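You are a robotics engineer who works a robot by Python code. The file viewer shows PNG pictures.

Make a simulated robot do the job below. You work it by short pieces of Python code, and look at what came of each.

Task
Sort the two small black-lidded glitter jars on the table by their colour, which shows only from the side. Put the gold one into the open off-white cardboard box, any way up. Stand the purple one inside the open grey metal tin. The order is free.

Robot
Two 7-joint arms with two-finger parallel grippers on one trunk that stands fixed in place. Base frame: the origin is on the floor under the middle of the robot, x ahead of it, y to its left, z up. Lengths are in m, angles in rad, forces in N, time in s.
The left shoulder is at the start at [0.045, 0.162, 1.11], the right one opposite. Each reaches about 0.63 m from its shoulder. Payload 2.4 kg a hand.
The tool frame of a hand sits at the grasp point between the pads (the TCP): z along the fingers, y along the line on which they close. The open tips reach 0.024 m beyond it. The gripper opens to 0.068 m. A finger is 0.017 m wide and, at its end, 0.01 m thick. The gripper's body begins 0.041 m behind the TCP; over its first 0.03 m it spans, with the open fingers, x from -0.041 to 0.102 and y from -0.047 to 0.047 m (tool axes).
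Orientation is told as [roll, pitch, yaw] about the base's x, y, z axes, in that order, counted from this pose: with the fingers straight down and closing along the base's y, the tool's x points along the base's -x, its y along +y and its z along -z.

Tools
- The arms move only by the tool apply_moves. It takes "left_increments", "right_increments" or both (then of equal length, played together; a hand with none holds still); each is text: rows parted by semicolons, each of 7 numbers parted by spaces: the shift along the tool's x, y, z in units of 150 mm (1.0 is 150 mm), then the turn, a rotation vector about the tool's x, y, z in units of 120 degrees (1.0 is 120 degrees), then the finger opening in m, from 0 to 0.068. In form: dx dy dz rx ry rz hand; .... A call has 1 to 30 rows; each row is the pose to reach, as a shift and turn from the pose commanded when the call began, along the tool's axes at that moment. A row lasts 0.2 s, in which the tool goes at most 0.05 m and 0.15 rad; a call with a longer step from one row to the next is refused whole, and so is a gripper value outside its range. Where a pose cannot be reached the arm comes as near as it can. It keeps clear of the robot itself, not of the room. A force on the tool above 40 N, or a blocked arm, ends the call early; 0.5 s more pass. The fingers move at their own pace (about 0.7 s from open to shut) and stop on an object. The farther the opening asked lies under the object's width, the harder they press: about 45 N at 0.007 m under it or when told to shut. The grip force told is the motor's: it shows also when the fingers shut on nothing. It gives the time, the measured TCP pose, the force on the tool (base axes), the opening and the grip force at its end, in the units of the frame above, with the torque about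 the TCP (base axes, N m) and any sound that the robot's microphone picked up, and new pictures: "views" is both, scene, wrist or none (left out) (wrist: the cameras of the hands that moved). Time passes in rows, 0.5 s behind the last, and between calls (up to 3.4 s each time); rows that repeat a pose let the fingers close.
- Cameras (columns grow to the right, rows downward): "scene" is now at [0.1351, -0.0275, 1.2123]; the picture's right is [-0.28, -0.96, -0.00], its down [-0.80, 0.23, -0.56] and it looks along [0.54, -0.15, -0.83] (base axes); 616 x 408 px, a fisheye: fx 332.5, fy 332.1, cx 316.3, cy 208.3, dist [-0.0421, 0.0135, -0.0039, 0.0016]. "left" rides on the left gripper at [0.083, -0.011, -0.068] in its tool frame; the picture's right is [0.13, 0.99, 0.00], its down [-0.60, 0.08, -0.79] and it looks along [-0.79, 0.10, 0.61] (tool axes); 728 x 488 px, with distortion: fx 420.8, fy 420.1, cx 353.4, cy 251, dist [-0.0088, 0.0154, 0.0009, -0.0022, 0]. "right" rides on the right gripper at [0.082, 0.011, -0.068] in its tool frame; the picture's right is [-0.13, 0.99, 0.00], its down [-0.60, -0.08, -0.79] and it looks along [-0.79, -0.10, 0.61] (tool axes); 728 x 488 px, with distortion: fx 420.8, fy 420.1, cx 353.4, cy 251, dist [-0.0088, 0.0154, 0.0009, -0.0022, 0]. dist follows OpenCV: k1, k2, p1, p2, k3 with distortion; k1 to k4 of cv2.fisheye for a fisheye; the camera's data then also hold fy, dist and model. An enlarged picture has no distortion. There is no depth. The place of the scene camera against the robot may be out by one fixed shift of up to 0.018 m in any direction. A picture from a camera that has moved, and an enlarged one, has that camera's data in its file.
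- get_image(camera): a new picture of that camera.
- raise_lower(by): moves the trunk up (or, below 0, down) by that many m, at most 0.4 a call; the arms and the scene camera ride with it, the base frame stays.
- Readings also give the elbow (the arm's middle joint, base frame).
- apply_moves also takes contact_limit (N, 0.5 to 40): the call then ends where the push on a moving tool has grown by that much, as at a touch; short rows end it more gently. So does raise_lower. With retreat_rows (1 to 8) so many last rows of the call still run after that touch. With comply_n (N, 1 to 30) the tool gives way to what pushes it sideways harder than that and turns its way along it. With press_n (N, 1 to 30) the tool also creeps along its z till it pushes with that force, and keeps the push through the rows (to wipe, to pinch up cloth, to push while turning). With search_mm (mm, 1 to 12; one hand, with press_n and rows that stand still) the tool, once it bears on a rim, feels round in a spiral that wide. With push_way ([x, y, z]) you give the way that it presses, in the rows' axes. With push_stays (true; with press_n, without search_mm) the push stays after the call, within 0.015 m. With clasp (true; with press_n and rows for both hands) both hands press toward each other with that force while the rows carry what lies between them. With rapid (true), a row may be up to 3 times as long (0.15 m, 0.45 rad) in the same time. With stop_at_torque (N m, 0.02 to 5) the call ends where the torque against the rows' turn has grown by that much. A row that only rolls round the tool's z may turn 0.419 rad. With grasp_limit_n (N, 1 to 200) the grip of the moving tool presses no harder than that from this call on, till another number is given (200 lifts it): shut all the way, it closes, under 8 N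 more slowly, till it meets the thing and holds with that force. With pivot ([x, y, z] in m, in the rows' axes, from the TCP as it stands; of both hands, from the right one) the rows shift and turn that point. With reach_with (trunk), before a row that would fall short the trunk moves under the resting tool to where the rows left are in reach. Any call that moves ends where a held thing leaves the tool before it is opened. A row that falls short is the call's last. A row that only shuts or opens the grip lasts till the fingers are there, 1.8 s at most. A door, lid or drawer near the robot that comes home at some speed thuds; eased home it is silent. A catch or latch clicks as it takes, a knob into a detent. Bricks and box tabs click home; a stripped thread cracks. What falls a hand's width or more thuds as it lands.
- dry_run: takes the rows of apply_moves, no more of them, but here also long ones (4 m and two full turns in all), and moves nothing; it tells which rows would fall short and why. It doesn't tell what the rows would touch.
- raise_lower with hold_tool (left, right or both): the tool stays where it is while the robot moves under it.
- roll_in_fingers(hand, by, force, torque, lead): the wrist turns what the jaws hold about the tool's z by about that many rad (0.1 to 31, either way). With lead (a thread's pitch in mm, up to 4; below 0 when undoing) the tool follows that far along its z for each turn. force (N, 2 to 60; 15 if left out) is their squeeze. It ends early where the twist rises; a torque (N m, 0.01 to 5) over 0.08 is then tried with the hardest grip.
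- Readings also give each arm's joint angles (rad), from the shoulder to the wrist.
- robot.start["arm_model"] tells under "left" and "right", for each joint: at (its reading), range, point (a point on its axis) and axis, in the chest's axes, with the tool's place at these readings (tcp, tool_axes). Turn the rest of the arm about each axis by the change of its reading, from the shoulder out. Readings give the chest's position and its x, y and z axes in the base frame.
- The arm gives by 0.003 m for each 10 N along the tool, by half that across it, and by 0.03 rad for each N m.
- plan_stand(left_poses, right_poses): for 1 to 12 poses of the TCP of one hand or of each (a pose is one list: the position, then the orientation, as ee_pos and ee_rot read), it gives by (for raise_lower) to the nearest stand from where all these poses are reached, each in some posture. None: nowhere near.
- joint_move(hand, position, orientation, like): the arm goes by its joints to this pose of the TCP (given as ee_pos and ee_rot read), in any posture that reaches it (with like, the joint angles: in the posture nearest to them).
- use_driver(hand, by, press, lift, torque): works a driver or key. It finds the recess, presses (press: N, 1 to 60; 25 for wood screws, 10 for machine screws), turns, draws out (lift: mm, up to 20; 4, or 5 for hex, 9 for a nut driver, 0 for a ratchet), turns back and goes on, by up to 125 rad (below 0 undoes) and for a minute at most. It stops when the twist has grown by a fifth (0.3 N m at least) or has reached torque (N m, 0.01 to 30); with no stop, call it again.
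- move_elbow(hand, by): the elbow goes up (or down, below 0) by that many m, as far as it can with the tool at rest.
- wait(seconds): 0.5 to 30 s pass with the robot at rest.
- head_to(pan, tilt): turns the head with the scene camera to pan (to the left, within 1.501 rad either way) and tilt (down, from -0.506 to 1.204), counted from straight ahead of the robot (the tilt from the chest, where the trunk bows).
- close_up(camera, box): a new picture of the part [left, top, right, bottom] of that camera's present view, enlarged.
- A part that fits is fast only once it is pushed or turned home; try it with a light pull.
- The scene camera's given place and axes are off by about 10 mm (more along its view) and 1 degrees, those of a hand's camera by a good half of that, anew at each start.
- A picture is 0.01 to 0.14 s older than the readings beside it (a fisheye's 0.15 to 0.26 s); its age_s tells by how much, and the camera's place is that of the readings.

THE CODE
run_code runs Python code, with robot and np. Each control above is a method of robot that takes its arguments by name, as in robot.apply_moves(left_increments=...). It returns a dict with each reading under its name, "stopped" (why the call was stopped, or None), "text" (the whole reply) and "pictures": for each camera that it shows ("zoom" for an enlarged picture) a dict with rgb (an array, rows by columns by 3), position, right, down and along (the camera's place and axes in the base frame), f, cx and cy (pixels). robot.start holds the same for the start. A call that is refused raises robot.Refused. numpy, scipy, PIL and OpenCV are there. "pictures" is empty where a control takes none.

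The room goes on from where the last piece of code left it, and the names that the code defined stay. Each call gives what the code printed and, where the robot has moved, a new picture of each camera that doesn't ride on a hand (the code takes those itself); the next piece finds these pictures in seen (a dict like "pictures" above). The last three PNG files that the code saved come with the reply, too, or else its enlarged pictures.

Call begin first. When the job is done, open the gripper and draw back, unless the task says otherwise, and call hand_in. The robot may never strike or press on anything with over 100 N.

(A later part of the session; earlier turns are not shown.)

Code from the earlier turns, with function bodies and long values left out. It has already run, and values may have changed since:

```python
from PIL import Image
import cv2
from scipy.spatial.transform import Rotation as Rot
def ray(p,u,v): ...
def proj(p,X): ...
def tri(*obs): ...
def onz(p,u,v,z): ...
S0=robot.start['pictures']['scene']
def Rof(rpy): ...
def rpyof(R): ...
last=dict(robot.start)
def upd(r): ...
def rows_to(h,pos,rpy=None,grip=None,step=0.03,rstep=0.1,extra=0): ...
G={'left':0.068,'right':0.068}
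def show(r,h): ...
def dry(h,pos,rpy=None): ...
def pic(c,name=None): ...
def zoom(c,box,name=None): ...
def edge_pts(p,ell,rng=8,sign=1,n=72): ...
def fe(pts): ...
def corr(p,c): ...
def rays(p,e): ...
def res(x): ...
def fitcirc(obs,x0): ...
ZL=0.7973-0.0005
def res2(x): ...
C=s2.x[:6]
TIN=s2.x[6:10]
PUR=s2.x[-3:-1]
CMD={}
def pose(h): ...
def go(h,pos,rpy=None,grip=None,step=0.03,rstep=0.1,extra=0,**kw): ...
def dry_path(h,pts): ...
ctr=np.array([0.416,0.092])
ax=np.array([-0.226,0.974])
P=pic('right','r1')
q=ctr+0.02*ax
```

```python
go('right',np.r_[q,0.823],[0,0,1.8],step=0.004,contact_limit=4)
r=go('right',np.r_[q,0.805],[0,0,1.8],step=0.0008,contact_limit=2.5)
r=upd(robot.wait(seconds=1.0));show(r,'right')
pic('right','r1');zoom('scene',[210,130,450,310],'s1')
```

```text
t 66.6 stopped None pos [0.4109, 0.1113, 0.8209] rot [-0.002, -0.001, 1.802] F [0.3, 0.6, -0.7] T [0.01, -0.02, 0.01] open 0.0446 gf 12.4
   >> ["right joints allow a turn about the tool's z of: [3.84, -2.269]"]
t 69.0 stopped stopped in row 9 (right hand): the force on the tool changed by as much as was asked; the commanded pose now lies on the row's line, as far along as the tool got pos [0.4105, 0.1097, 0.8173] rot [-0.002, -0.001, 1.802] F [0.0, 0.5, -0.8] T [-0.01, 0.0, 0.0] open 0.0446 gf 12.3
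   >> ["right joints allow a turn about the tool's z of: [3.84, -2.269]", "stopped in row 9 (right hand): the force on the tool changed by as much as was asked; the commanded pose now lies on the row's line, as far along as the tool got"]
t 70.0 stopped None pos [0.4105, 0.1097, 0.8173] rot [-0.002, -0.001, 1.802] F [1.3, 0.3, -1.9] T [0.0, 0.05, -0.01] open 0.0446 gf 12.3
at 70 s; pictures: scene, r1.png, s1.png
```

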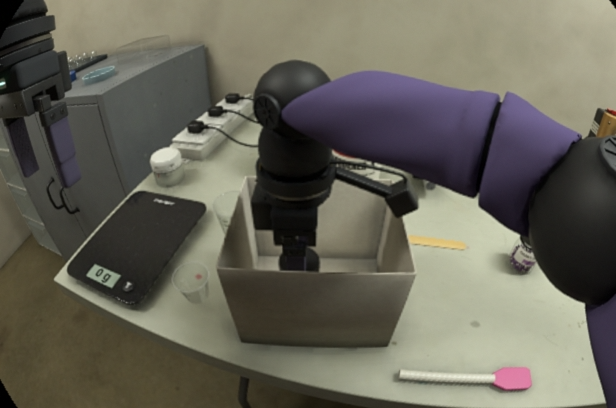

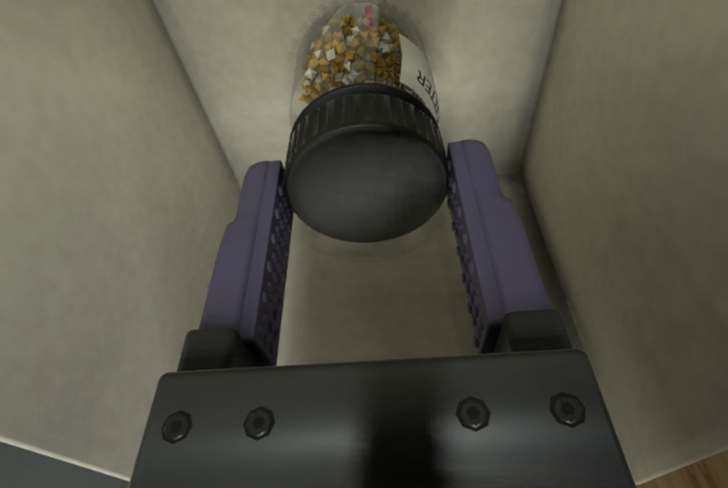

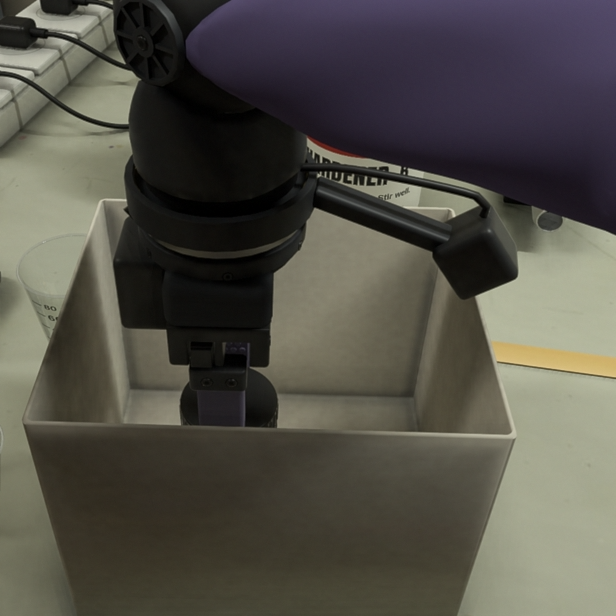

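```python
r=go('right',[0.4105,0.1097,0.8152],[0,0,1.8],step=0.0007,extra=2,contact_limit=5)
p_=pose('right')[0]
go('right',p_,None,grip=0.066,extra=4)
pic('right','r0')
go('right',[0.4105,0.1097,0.88],[0,0,1.8],step=0.012,contact_limit=6)
go('right',[0.416,0.08,0.94],[0,0,1.8],step=0.02)
pic('right','r1')
```

```text
t 71.1 stopped None pos [0.4106, 0.1098, 0.8172] rot [0.0, -0.001, 1.802] F [0.3, 0.2, 2.0] T [-0.03, 0.07, -0.01] open 0.0446 gf 12.5
   >> ["right joints allow a turn about the tool's z of: [3.84, -2.269]"]
t 72.7 stopped None pos [0.4102, 0.1112, 0.815] rot [0.002, 0.001, 1.8] F [0.9, -0.4, -0.6] T [0.03, -0.01, 0.01] open 0.0656 gf 0.0
   >> ["right joints allow a turn about the tool's z of: [3.84, -2.269]"]
t 75.7 stopped None pos [0.411, 0.1106, 0.8788] rot [0.002, 0.001, 1.8] F [0.8, -0.4, 0.0] T [0.0, 0.03, 0.0] open 0.0656 gf 0.0
   >> ["right joints allow a turn about the tool's z of: [3.84, -2.269]"]
t 77.0 stopped None pos [0.4181, 0.081, 0.9394] rot [0.002, 0.0, 1.8] F [-0.3, 1.2, 0.3] T [-0.01, -0.02, -0.01] open 0.0656 gf 0.1
   >> ["right joints allow a turn about the tool's z of: [3.84, -2.269]"]
at 77 s; pictures: scene, r0.png, r1.png
```

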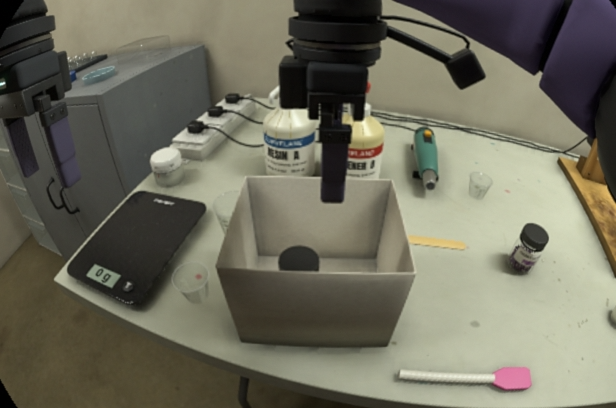

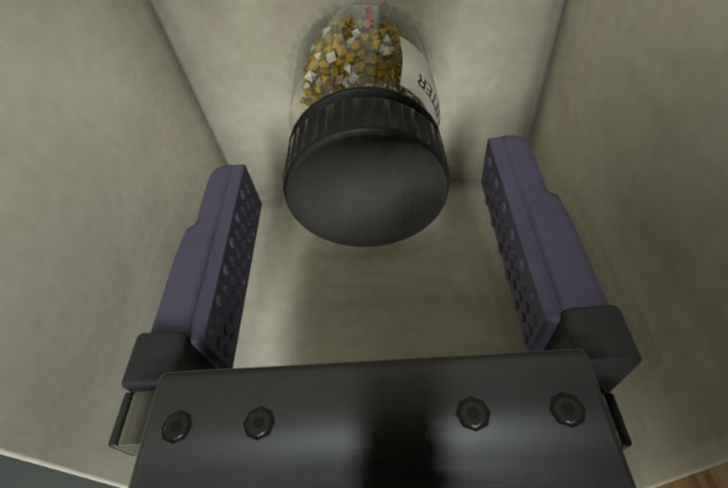

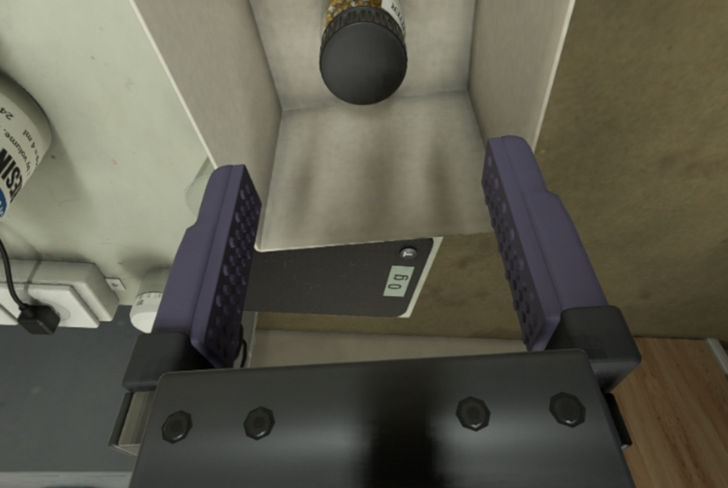

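```python
go('right',[0.42,-0.16,0.94],[0,0,1.0],grip=0.068,step=0.03)
go('right',[0.46,-0.21,0.90],[0,0,0],step=0.03)
upd(robot.head_to(pan=-0.4,tilt=0.65))
print(last['right_elbow'],last['right_joint angles'],last['chest position'])
dry('right',[0.539,-0.2085,0.86],[0,0,0])
dry('right',[0.539,-0.2085,0.815],[0,0,0])
dry('right',[0.34,-0.5,0.93],[0,0,0])
dry('right',[0.34,-0.5,0.84],[0,0,0])
dry('left',[0.30,0.30,1.08],[0,-0.6,0])
```

```text
t 80.4 stopped None pos [0.4183, -0.1575, 0.9392] rot [0.003, 0.001, 0.995] F [-0.4, 0.2, -0.1] T [0.03, -0.02, 0.01] open 0.0656 gf 0.1
   >> ["right joints allow a turn about the tool's z of: [3.316, -2.793]"]
t 82.8 stopped None pos [0.4595, -0.212, 0.899] rot [0.003, 0.006, -0.002] F [-0.9, 0.1, 0.0] T [0.0, -0.01, 0.01] open 0.0656 gf 0.0
   >> ["right joints allow a turn about the tool's z of: [2.618, -3.491]"]
[0.2534, -0.2995, 1.0357] [2.152, 0.721, -1.801, 1.274, 1.833, -1.674, 0.534] [0.0538, 0.0, 0.9722]
right hand would fall short: row 3 (row 3: the arm is stretched; short by 0.015 m and 0.0 rad; no clear posture reaches the last pose from here; it does with the tool turned by [0.367, -0.367, 0.0] rad about the base axes; with reach_with the robot looks for a place from which the rows are in reach)
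right hand would fall short: row 4 (row 4: the arm is stretched; short by 0.012 m and 0.0 rad; the last pose is in reach with the trunk moved by -0.1 m; with reach_with the robot looks for a place from which the rows are in reach)
every row is in reach
every row is in reach
every row is in reach
at 84 s; pictures: scene
```

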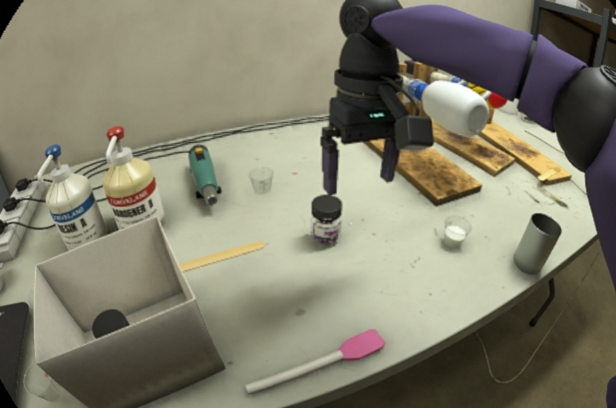

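```python
go('left',[0.30,0.30,1.06],[0,-0.5,0])
r=upd(robot.raise_lower(by=-0.07,hold_tool='right'));print(r['text']);CMD.clear()
for pit in [0,-0.06,-0.12,-0.2]:
    print(pit);dry_path('right',[([0.50,-0.2085,0.87],[0,pit,0]),([0.538,-0.2085,0.85],[0,pit,0]),([0.538,-0.2085,0.83],[0,pit,0]),([0.538,-0.2085,0.815],[0,pit,0])])
```

```text
t 86.0 stopped None pos [0.2999, 0.3013, 1.0601] rot [0.002, -0.497, -0.003] F [0.2, 0.1, -0.2] T [0.03, 0.01, 0.01] open 0.068 gf 0.0
   >> ["left joints allow a turn about the tool's z of: [0.349, -2.269]"]
time: 87.8
left_ee_pos: [0.3042, 0.3003, 0.9852]
left_ee_rot: [0.005, -0.491, -0.004]
left_contact_force: [0.3, 0.2, 0.4]
left_torque: [0.01, -0.04, 0.0]
left_opening: 0.068
left_grasp_force: 0.0
left_joint angles: [2.976, 1.37, -1.672, 1.92, 1.89, -2.023, 0.613]
left_elbow: [0.1202, 0.3911, 0.9582]
right_ee_pos: [0.4602, -0.2099, 0.9002]
right_ee_rot: [0.002, -0.005, 0.001]
right_contact_force: [-0.5, -0.7, 0.3]
right_torque: [0.01, -0.01, 0.02]
right_opening: 0.0656
right_grasp_force: 0.1
right_joint angles: [2.391, 0.679, -1.789, 1.19, 1.918, -1.85, 0.513]
right_elbow: [0.2599, -0.2925, 0.9974]
trunk travel left (down, up): [-0.114, 0.736]
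chest position: [0.0704, 0.001, 0.9007]
chest axes: [[0.9637, -0.0002, -0.267], [0.0, 1.0, -0.0007], [0.267, 0.0006, 0.9637]]
head pan, tilt: [-0.4, 0.649]
0
right hand would fall short: row 2 (row 2: the arm is stretched; short by 0.009 m and 0.0 rad; another posture of the arm reaches the last pose; with reach_with the robot looks for a place from which the rows are in reach)
-0.06
every row is in reach
-0.12
every row is in reach
-0.2
every row is in reach
at 88 s; pictures: scene
```

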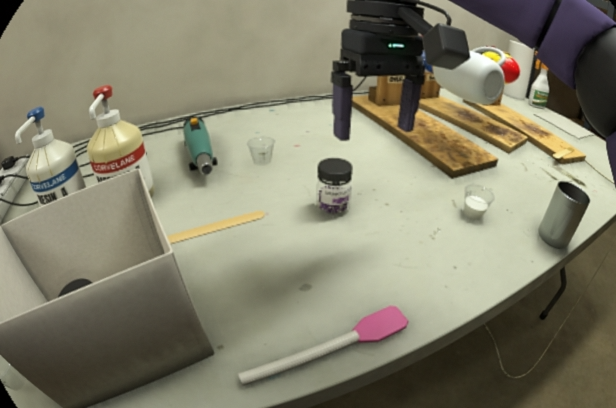

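```python
PIT=-0.1
go('right',[0.50,-0.2085,0.865],[0,PIT,0],grip=0.06,step=0.02)
go('right',[0.5367,-0.2085,0.84],[0,PIT,0],step=0.012,extra=1)
print(last['right_joint angles'])
U1=pic('right','r1');U1z=zoom('right',[245,20,485,190],'U1z')
```

```text
t 88.9 stopped None pos [0.4994, -0.2096, 0.8632] rot [-0.004, -0.097, 0.001] F [-0.6, -0.4, -0.3] T [-0.02, 0.0, 0.03] open 0.0599 gf 0.0
   >> ["right joints allow a turn about the tool's z of: [2.618, -3.316]"]
t 90.8 stopped None pos [0.5367, -0.2084, 0.8387] rot [-0.004, -0.097, 0.0] F [1.0, 0.2, 0.3] T [-0.02, -0.01, 0.01] open 0.0599 gf 0.1
   >> ["right joints allow a turn about the tool's z of: [2.793, -3.142]"]
[2.166, 0.464, -1.785, 0.764, 1.787, -1.642, 0.284]
at 91 s; pictures: scene, r1.png, U1z.png
```

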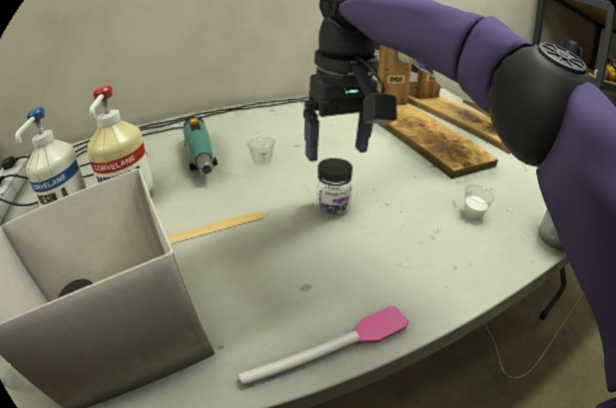

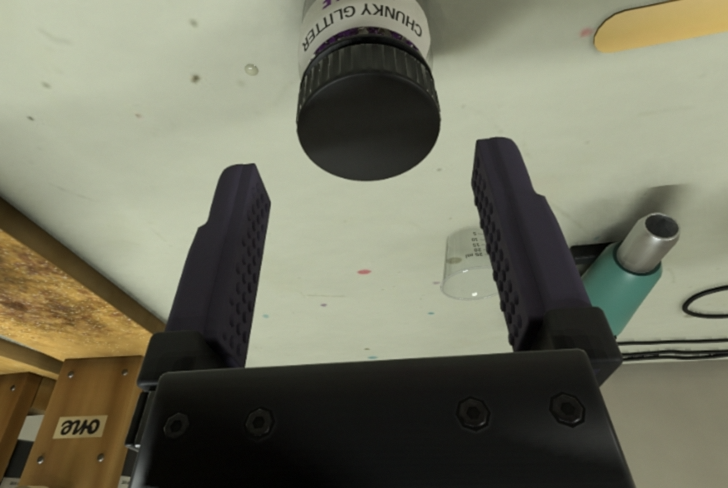

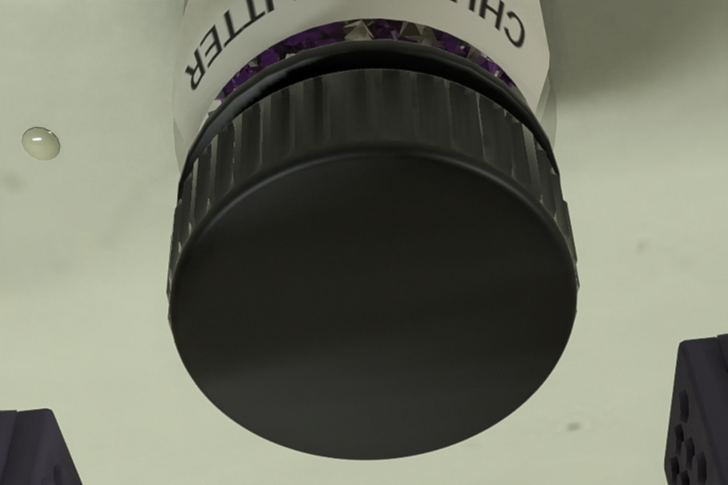

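```python
def circ_on(p,pts,zz):
    P=np.array([onz(p,u,v,zz) for u,v in pts])
    A=np.c_[2*P[:,:2],np.ones(len(P))];s=np.linalg.lstsq(A,(P[:,:2]**2).sum(1),rcond=None)[0]
    return s[:2],np.sqrt(s[2]+s[0]**2+s[1]**2)
pts=[(169,310),(205,215),(280,163),(380,146),(480,170),(550,222),(577,300),(540,385),(460,442),(365,460),(270,442),(200,390)]
for zz in [0.795,0.7968,0.799]: print(zz,circ_on(corr(U1z,C),pts,zz))
c_,_=circ_on(corr(U1z,C),pts,ZL)
PUR2=(c_*0.7+PUR*0.3);print(PUR2)
tp=np.r_[PUR2[0]-0.0021,PUR2[1],0.8147]
go('right',tp,[0,PIT,0],step=0.005,extra=2,contact_limit=5)
U2=pic('right','r1');zoom('scene',[285,130,385,230],'s1')
```

```text
0.795 (array([ 0.5415, -0.208 ]), np.float64(0.023003662126816704))
0.7968 (array([ 0.5399, -0.2079]), np.float64(0.022610190382502355))
0.799 (array([ 0.5379, -0.2078]), np.float64(0.02212928047277738))
[ 0.5396 -0.2081]
t 92.4 stopped None pos [0.5371, -0.2083, 0.8145] rot [-0.004, -0.097, 0.001] F [-0.3, 0.4, -0.1] T [-0.03, 0.01, 0.01] open 0.0599 gf 0.1
   >> ["right joints allow a turn about the tool's z of: [2.793, -3.316]"]
at 92 s; pictures: scene, r1.png, s1.png
```

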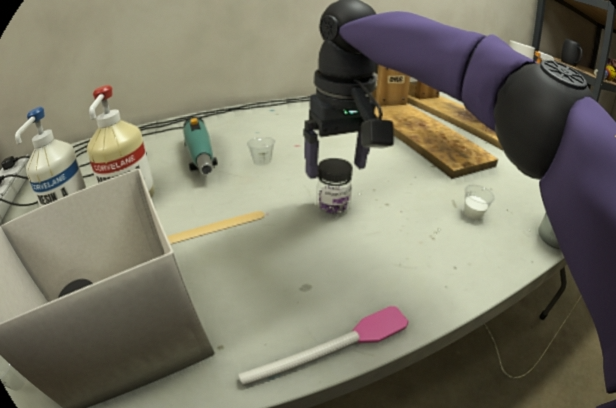

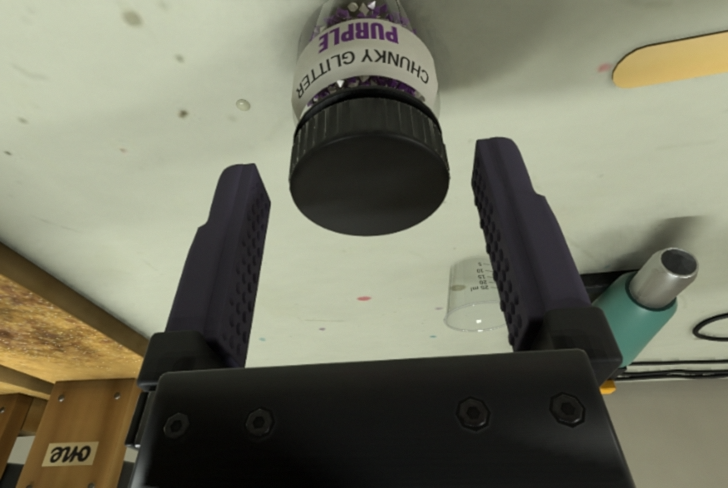

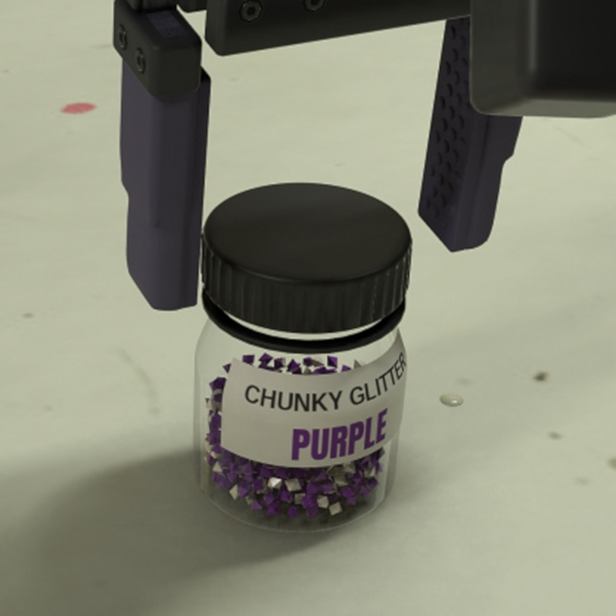

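```python
go('right',pose('right')[0],None,grip=0.0,extra=7,grasp_limit_n=20)
U3=pic('right','r0');GP=(np.array(last['right_ee_pos']),np.array(last['right_ee_rot']))
go('right',tp+[-0.003,0,0.015],[0,PIT,0],step=0.004,extra=2)
U4=pic('right','r1');zoom('scene',[285,120,385,220],'s1')
```

```text
t 95.2 stopped None pos [0.5351, -0.209, 0.8158] rot [0.001, -0.095, 0.0] F [-0.5, -0.2, 0.0] T [-0.01, -0.02, 0.0] open 0.0447 gf 16.8
   >> ["right joints allow a turn about the tool's z of: [2.793, -3.316]"]
t 96.5 stopped None pos [0.5359, -0.2078, 0.8291] rot [0.003, -0.095, 0.001] F [1.3, -0.1, -0.2] T [0.01, 0.01, 0.01] open 0.0447 gf 16.2
   >> ["right joints allow a turn about the tool's z of: [2.793, -3.316]"]
at 97 s; pictures: scene, r0.png, r1.png, s1.png
```

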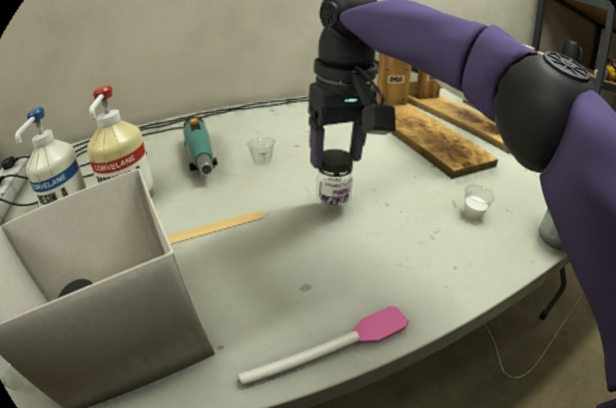

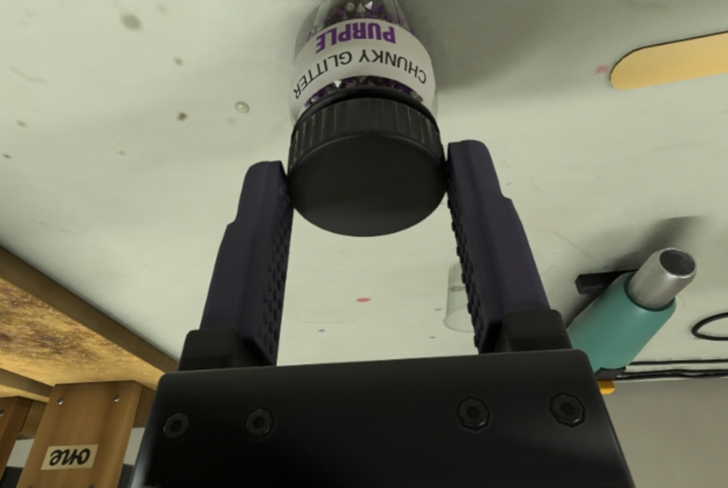

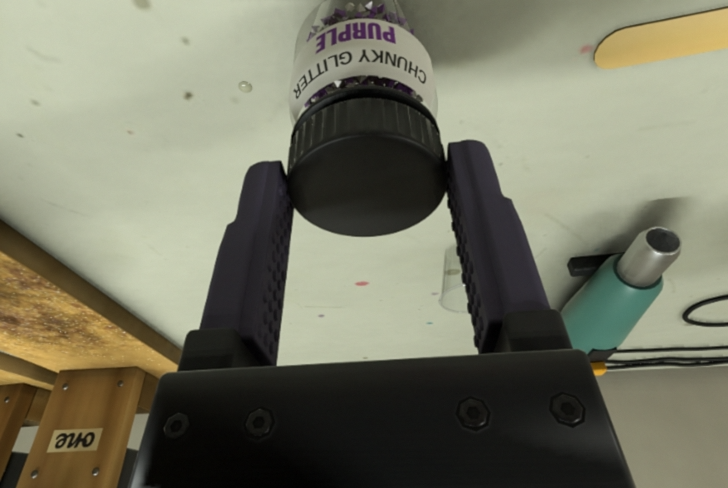

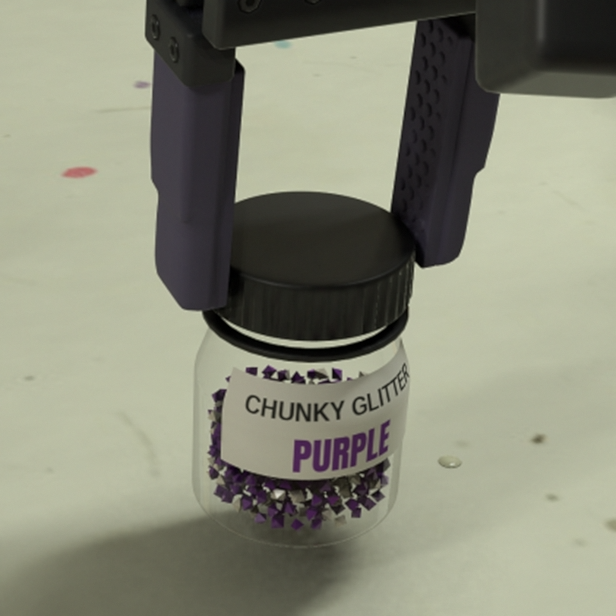

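```python
go('right',[0.49,-0.215,0.86],[0,-0.095,0],step=0.012)
go('right',[0.42,-0.28,0.89],[0,-0.095,0],step=0.015)
r=upd(robot.raise_lower(by=0.10,hold_tool='right'));show(r,'right');CMD.clear()
for yaw in [0,-0.6]:
    dry_path('right',[([0.40,-0.33,0.92],[0,-0.095,yaw/2]),([0.37,-0.42,0.92],[0,-0.095,yaw]),([0.336,-0.499,0.92],[0,-0.095,yaw]),([0.336,-0.499,0.88],[0,-0.095,yaw]),([0.336,-0.499,0.84],[0,-0.095,yaw])])
U5=pic('right','r1')
```

```text
t 98.6 stopped None pos [0.4898, -0.2154, 0.8608] rot [0.003, -0.094, 0.0] F [-0.9, 0.1, -0.1] T [0.01, 0.01, 0.01] open 0.0447 gf 16.7
   >> ["right joints allow a turn about the tool's z of: [2.618, -3.491]"]
t 100.5 stopped None pos [0.4182, -0.2789, 0.8893] rot [0.003, -0.095, 0.0] F [0.3, 0.0, -0.2] T [-0.01, -0.01, -0.01] open 0.0447 gf 16.5
   >> ["right joints allow a turn about the tool's z of: [2.618, -3.491]"]
t 102.7 stopped None pos [0.4182, -0.2791, 0.887] rot [0.003, -0.095, 0.0] F [-0.1, -0.1, -1.0] T [-0.01, 0.0, -0.02] open 0.0447 gf 16.7
every row is in reach
every row is in reach
at 103 s; pictures: scene, r1.png
```

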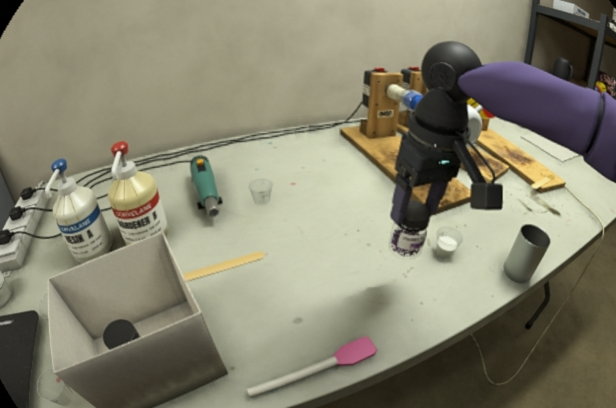

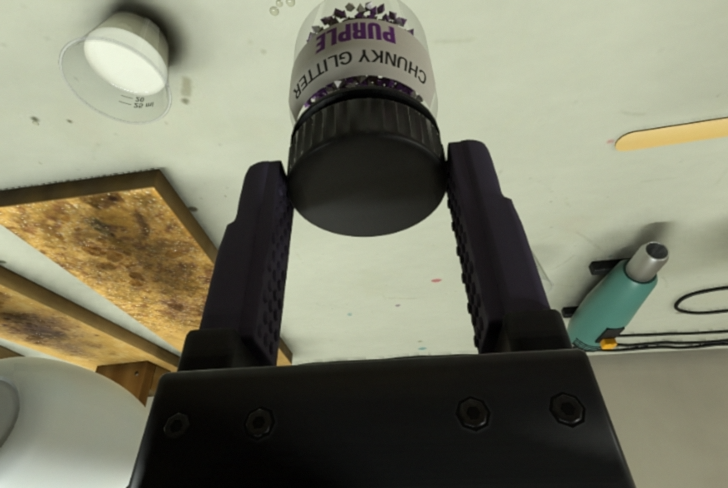

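```python
go('right',[0.39,-0.35,0.922],[0,-0.095,0],step=0.015)
go('right',[0.336,-0.4993,0.922],[0,-0.095,0],step=0.015,extra=2)
r=upd(robot.head_to(pan=-0.95,tilt=0.6));S1=r['pictures']['scene']
V1=pic('right','r1');V1z=zoom('right',[245,75,485,245],'V1z')
u,v=proj(S1,[[0.34,-0.5,0.83]])[0];print(u,v)
V1s=zoom('scene',[u-60,v-70,u+60,v+50],'s1')
```

```text
t 104.6 stopped None pos [0.3921, -0.3515, 0.9235] rot [0.003, -0.095, 0.0] F [0.5, 0.2, -1.9] T [-0.03, 0.0, 0.0] open 0.0447 gf 17.1
   >> ["right joints allow a turn about the tool's z of: [2.618, -3.142]"]
t 107.3 stopped None pos [0.3362, -0.499, 0.9213] rot [-0.007, -0.1, -0.008] F [-0.6, -0.4, -0.6] T [0.0, -0.01, 0.03] open 0.0447 gf 16.1
   >> ["right joints allow a turn about the tool's z of: [3.316, -2.618]"]
360.9799273895628 208.88579984422546
at 109 s; pictures: scene, r1.png, V1z.png, s1.png
```

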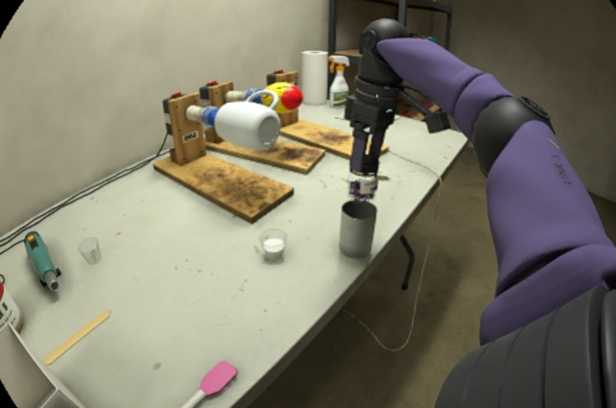

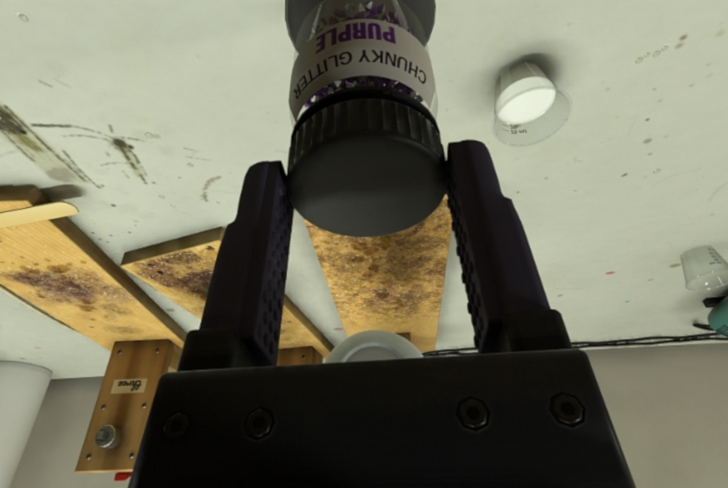

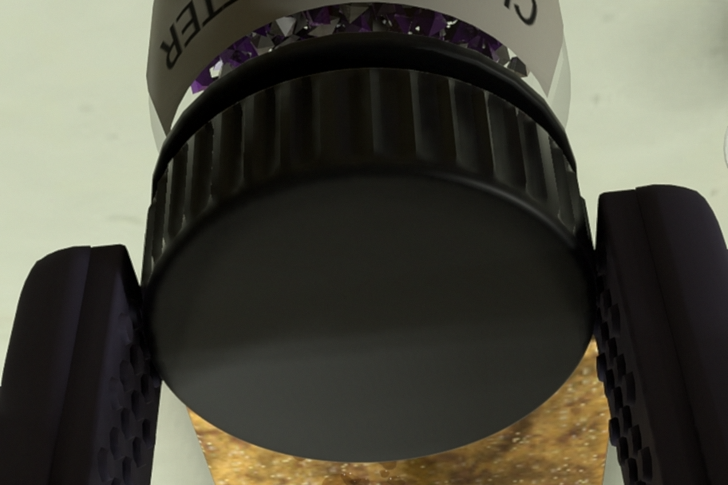

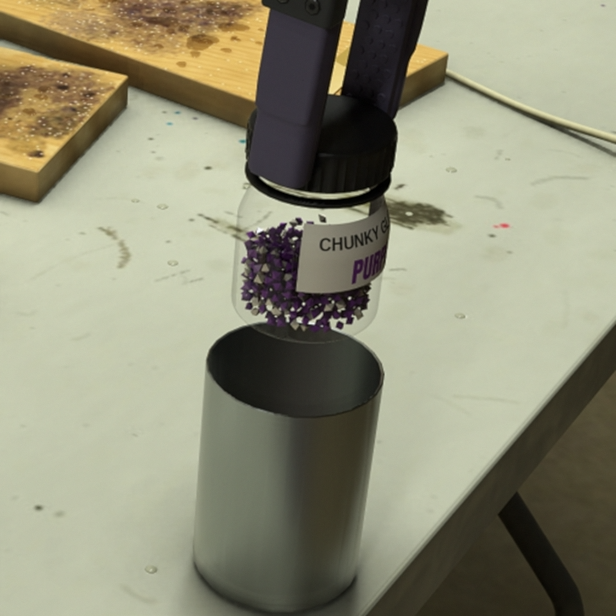

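```python
tc=np.array(last['right_ee_pos'])
print(circ_on(corr(V1z,C),[(146,325),(190,232),(270,183),(370,168),(470,184),(555,232),(594,305),(550,402),(470,447),(375,462),(280,449),(195,408)],tc[2]-0.019),TIN)
TP=np.array([0.3366,-0.4993])
go('right',np.r_[TP,0.906],[0,-0.095,0],step=0.003,extra=1,contact_limit=4)
V2=pic('right');V2z=zoom('right',[245,0,485,160],'r1')
V2s=zoom('scene',[u-50,v-50,u+50,v+50],'s1')
im=V2z['rgb'].copy()
th=np.linspace(0,2*np.pi,60)
for a,b in proj(corr(V2z,C),np.c_[TIN[0]+0.0298*np.cos(th),TIN[1]+0.0298*np.sin(th),th*0+TIN[2]]): cv2.circle(im,(int(a),int(b)),2,(255,0,0),-1)
Image.fromarray(im).save('r1.png')
```

```text
(array([ 0.3456, -0.499 ]), np.float64(0.023373410025829672)) [ 0.3398 -0.4993  0.815   0.0293]
t 110.2 stopped None pos [0.3352, -0.4971, 0.9072] rot [-0.002, -0.097, 0.001] F [-0.6, 0.7, -0.2] T [0.0, -0.01, -0.02] open 0.0447 gf 17.2
   >> ["right joints allow a turn about the tool's z of: [3.316, -2.618]"]
at 110 s; pictures: scene, s1.png, r1.png
```

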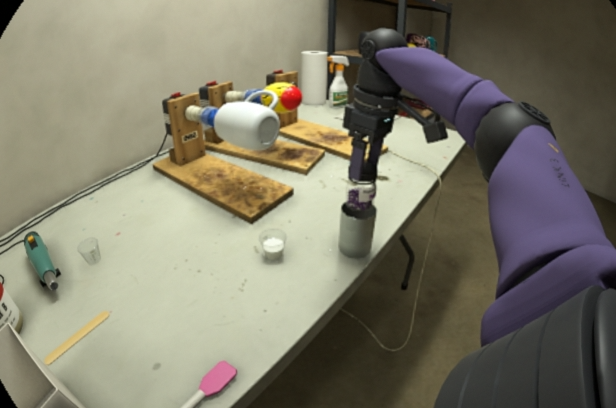

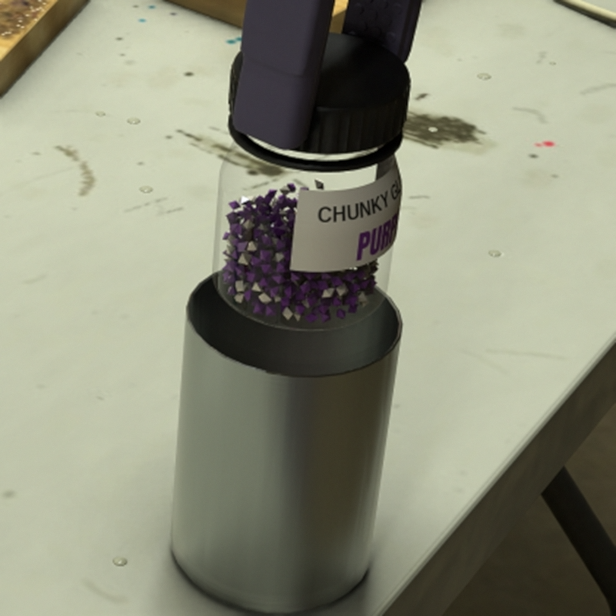

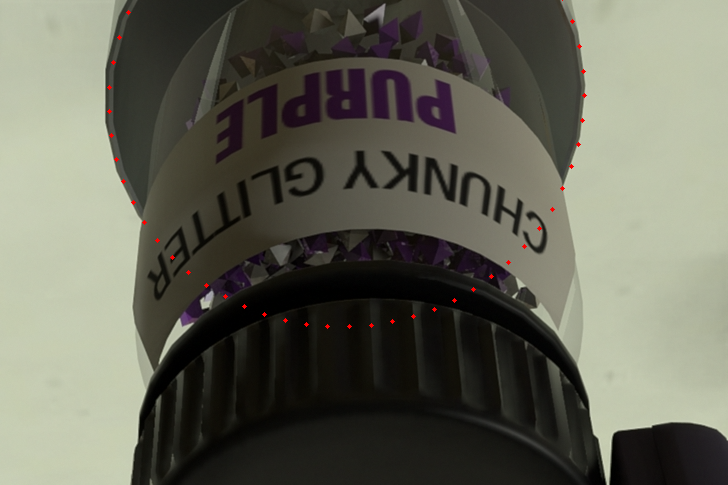

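```python
go('right',np.r_[TP,0.905],[0,-0.095,0],step=0.001,extra=2)
r=go('right',np.r_[TP,0.882],[0,-0.095,0],step=0.0015,contact_limit=3)
if not r['stopped']:
    r=go('right',np.r_[TP,0.850],[0,-0.095,0],step=0.002,extra=1,contact_limit=3)
V3=pic('right','r1')
V3s=zoom('scene',[u-50,v-50,u+50,v+50],'s1')
```

```text
t 111.1 stopped None pos [0.3358, -0.4997, 0.9063] rot [-0.002, -0.097, 0.001] F [-0.5, 0.5, -0.9] T [0.0, -0.02, 0.0] open 0.0447 gf 16.6
   >> ["right joints allow a turn about the tool's z of: [3.316, -2.618]"]
t 115.4 stopped None pos [0.3359, -0.4992, 0.8836] rot [0.003, -0.093, 0.001] F [1.0, 0.2, 0.1] T [-0.01, 0.01, -0.03] open 0.0447 gf 16.1
   >> ["right joints allow a turn about the tool's z of: [3.316, -2.618]"]
t 119.1 stopped None pos [0.3367, -0.4977, 0.851] rot [0.003, -0.091, 0.003] F [-0.6, -0.9, -0.9] T [-0.02, 0.03, 0.0] open 0.0447 gf 16.6
   >> ["right joints allow a turn about the tool's z of: [3.316, -2.618]"]
at 119 s; pictures: scene, r1.png, s1.png
```

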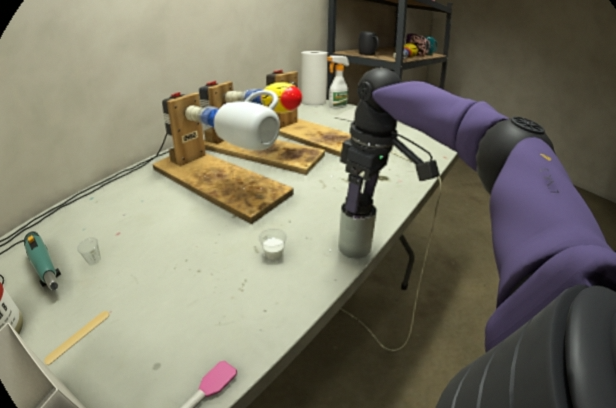

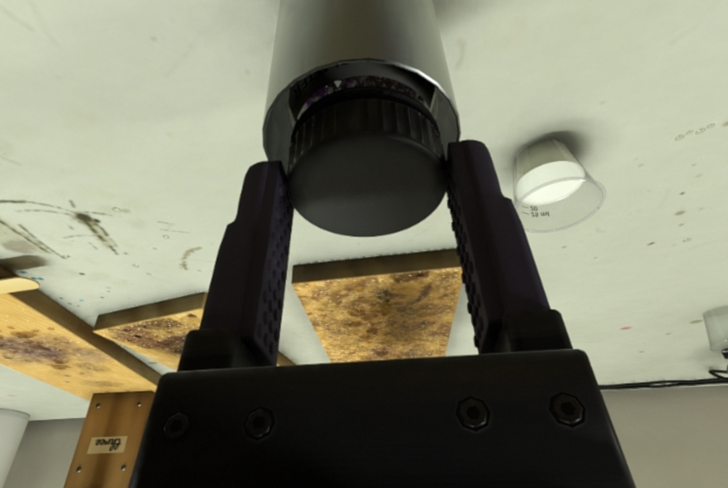

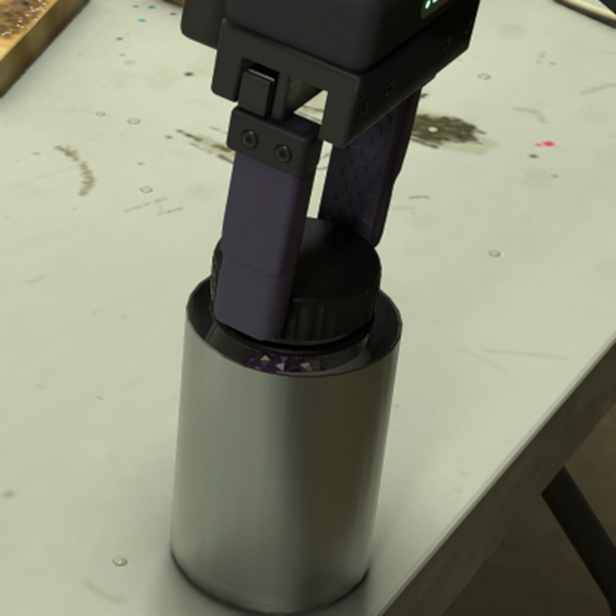

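```python
r=go('right',[0.3362,-0.4997,0.8412],[0,-0.095,0],step=0.0007,extra=2,contact_limit=2.5)
V4=pic('right');zoom('right',[230,60,500,250],'r1')
V4s=zoom('scene',[u-40,v-35,u+35,v+40],'s1')
```

```text
t 122.5 stopped None pos [0.3357, -0.5, 0.8409] rot [-0.002, -0.097, 0.001] F [-0.3, 0.2, 0.1] T [0.01, -0.04, -0.01] open 0.0447 gf 16.3
   >> ["right joints allow a turn about the tool's z of: [3.316, -2.618]"]
at 123 s; pictures: scene, r1.png, s1.png
```

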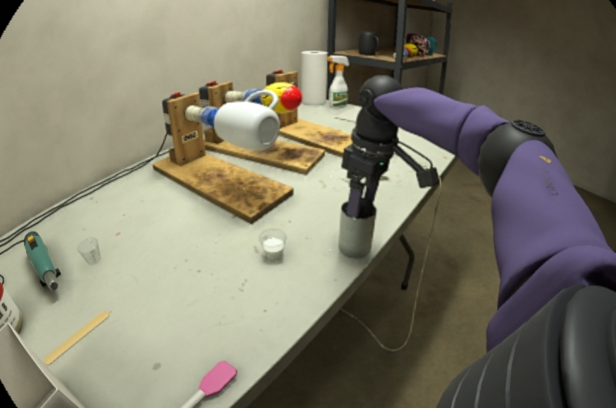

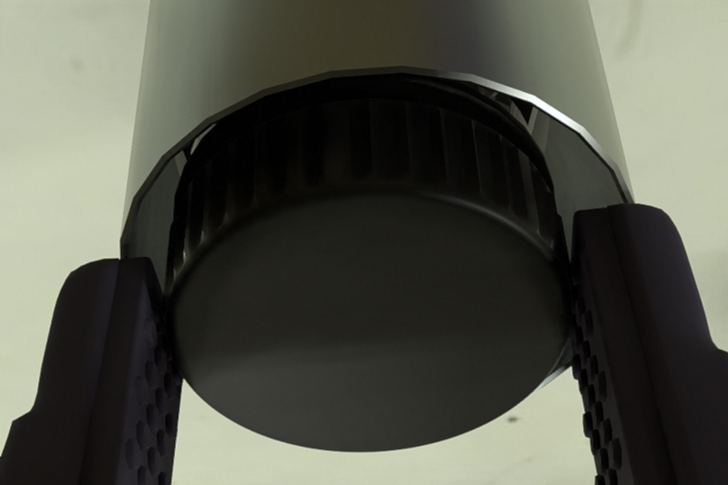

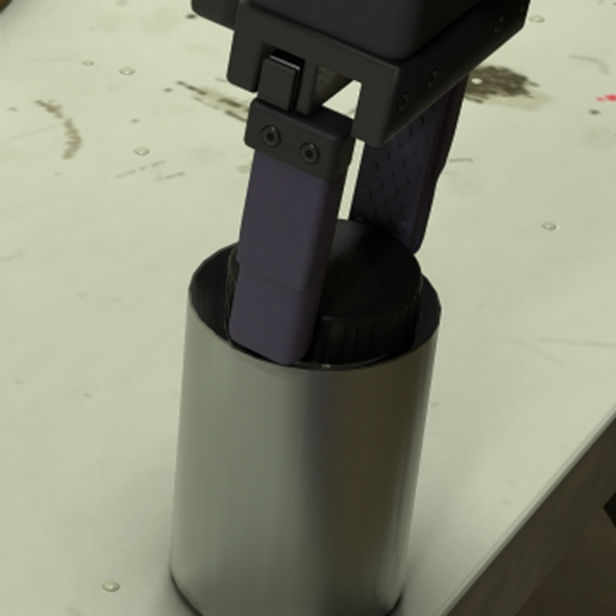

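```python
r=upd(robot.apply_moves(right_increments=';'.join(['0 0 0 0 0 0 0']*6),grasp_limit_n=1));show(r,'right');print(r['text'].split('\n')[-3:])
pic('right','r0')
r=upd(robot.apply_moves(right_increments=';'.join(['0 0 0 0 0 0 0.051']*6),grasp_limit_n=8));show(r,'right');print(r['text'].split('\n')[-3:]);G['right']=0.051
V5s=zoom('scene',[u-50,v-45,u+50,v+55],'s1')
pic('right','r1')
```

```text
t 123.8 stopped None pos [0.3345, -0.5008, 0.8406] rot [-0.005, -0.098, 0.001] F [0.8, -0.4, 0.3] T [0.02, -0.03, 0.0] open 0.0449 gf 4.7
['chest position: [0.0473, -0.001, 1.0007]', 'chest axes: [[0.9841, 0.0002, -0.1776], [0.0, 1.0, 0.0009], [0.1776, -0.0009, 0.9841]]', 'head pan, tilt: [-0.948, 0.6]']
t 125.8 stopped None pos [0.336, -0.5001, 0.8409] rot [-0.001, -0.092, -0.001] F [0.6, 0.4, 0.8] T [-0.03, 0.01, 0.0] open 0.0509 gf 0.1
['chest position: [0.0473, -0.0009, 1.0007]', 'chest axes: [[0.9841, 0.0001, -0.1776], [0.0, 1.0, 0.0008], [0.1776, -0.0008, 0.9841]]', 'head pan, tilt: [-0.948, 0.6]']
at 126 s; pictures: scene, r0.png, s1.png, r1.png
```

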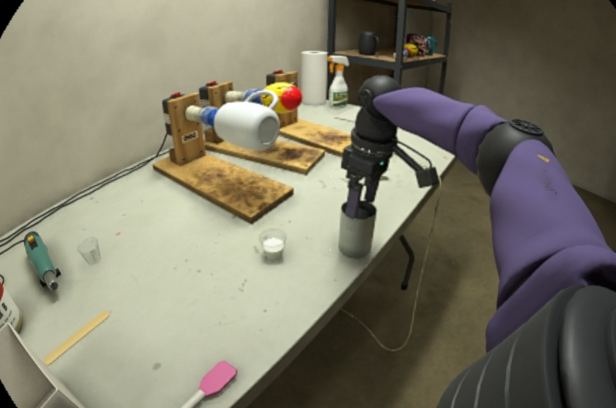

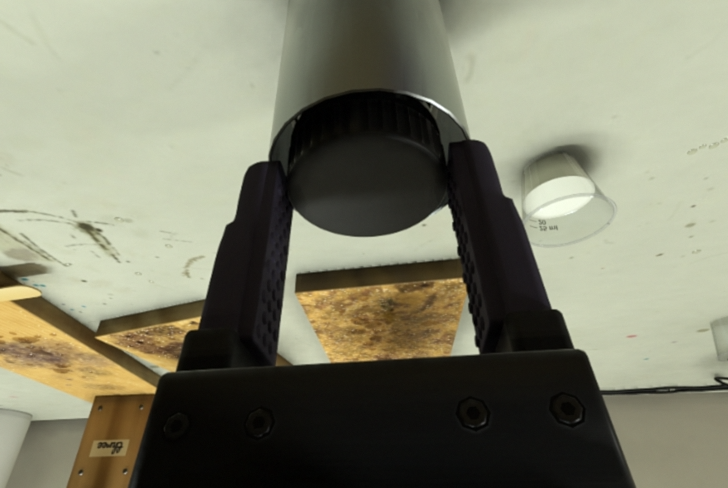

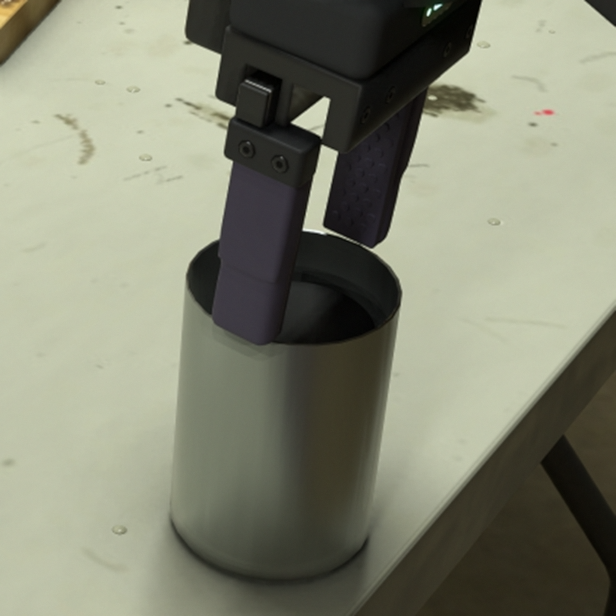

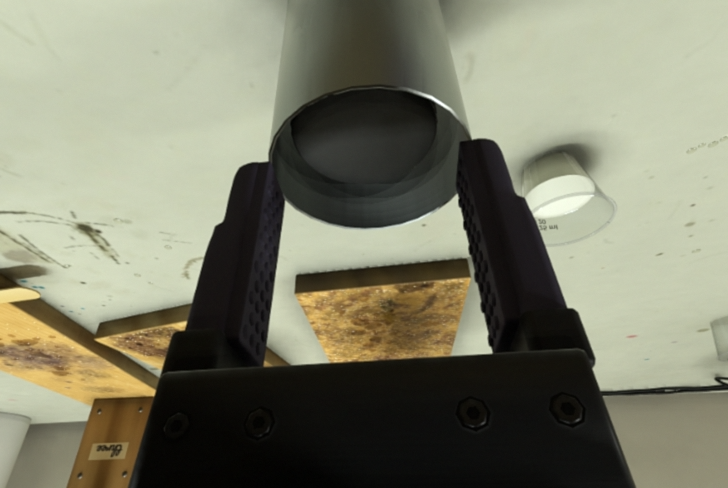

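```python
CMD.clear()
go('right',[0.336,-0.5,0.88],[0,-0.095,0],step=0.008,grasp_limit_n=200)
go('right',[0.325,-0.49,0.94],[0,0.25,0],grip=0.068,step=0.02,extra=2)
F1=pic('right','r0')
a,b=proj(corr(F1,C),[[0.34,-0.499,0.80]])[0];print(a,b)
F1z=zoom('right',[a-105,max(0,b-80),a+105,max(0,b-80)+150])
im=np.clip((F1z['rgb']/255.)**0.6*255,0,255).astype(np.uint8)
for aa,bb in proj(corr(F1z,C),np.c_[TIN[0]+0.0298*np.cos(th),TIN[1]+0.0298*np.sin(th),th*0+TIN[2]]): cv2.circle(im,(int(aa),int(bb)),1,(255,0,0),-1)
Image.fromarray(im).save('r1.png')
```

```text
t 127.3 stopped None pos [0.3351, -0.5003, 0.8807] rot [-0.001, -0.092, -0.001] F [0.7, -1.0, -0.3] T [0.04, 0.01, 0.01] open 0.0509 gf 0.0
   >> ["right joints allow a turn about the tool's z of: [3.316, -2.618]"]
t 129.4 stopped None pos [0.3248, -0.4873, 0.941] rot [0.0, 0.25, 0.001] F [0.2, 0.3, 0.0] T [0.0, 0.01, 0.01] open 0.0676 gf 0.1
   >> ["right joints allow a turn about the tool's z of: [0.0, -2.443]"]
350.3826924852777 109.4219143247683
at 129 s; pictures: scene, r0.png, r1.png
```

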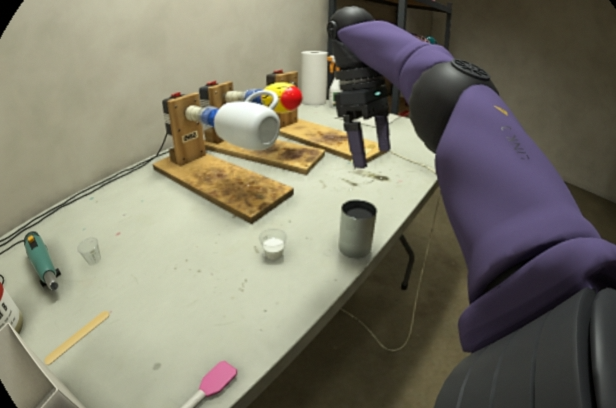

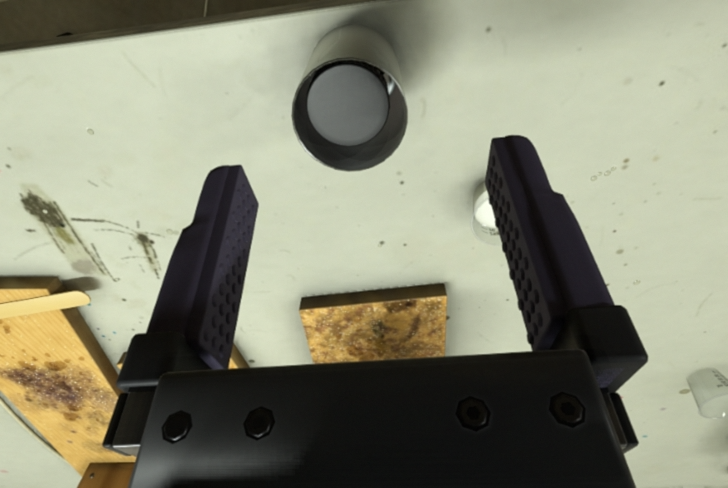

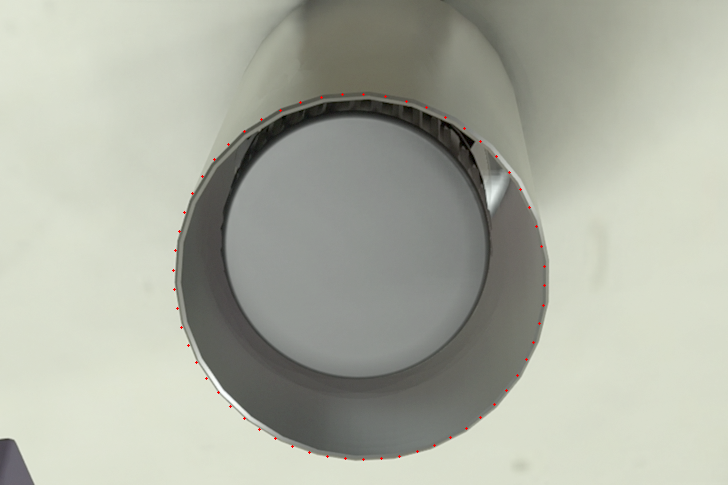

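```python
go('right',[0.30,-0.36,1.0],[0,0,0],step=0.03)
r=upd(robot.raise_lower(by=0.11));CMD.clear();print(r['chest position'],r['right_ee_pos'],r['left_ee_pos'],r['stopped'])
r=upd(robot.head_to(pan=-0.281,tilt=0.974));SF=r['pictures']['scene']
Image.fromarray(np.vstack([S0['rgb'],SF['rgb']])).save('cmp.png')
zoom('scene',[100,125,280,305],'s1')
```

```text
t 131.8 stopped None pos [0.3094, -0.4186, 0.9737] rot [0.002, 0.114, 0.003] F [-0.1, -0.1, -0.3] T [-0.04, 0.01, -0.01] open 0.0676 gf 0.0
   >> ["right hand out of reach, approached as far as the arm can: row 3 (row 3: the arm would meet the robot's body; short by 0.007 m and 0.017 rad)", "right joints allow a turn about the tool's z of: [2.967, -2.967]"]
[0.0291, 0.0001, 1.1107] [0.311, -0.4184, 1.0825] [0.3062, 0.2999, 1.1975] None
at 135 s; pictures: scene, cmp.png, s1.png
```

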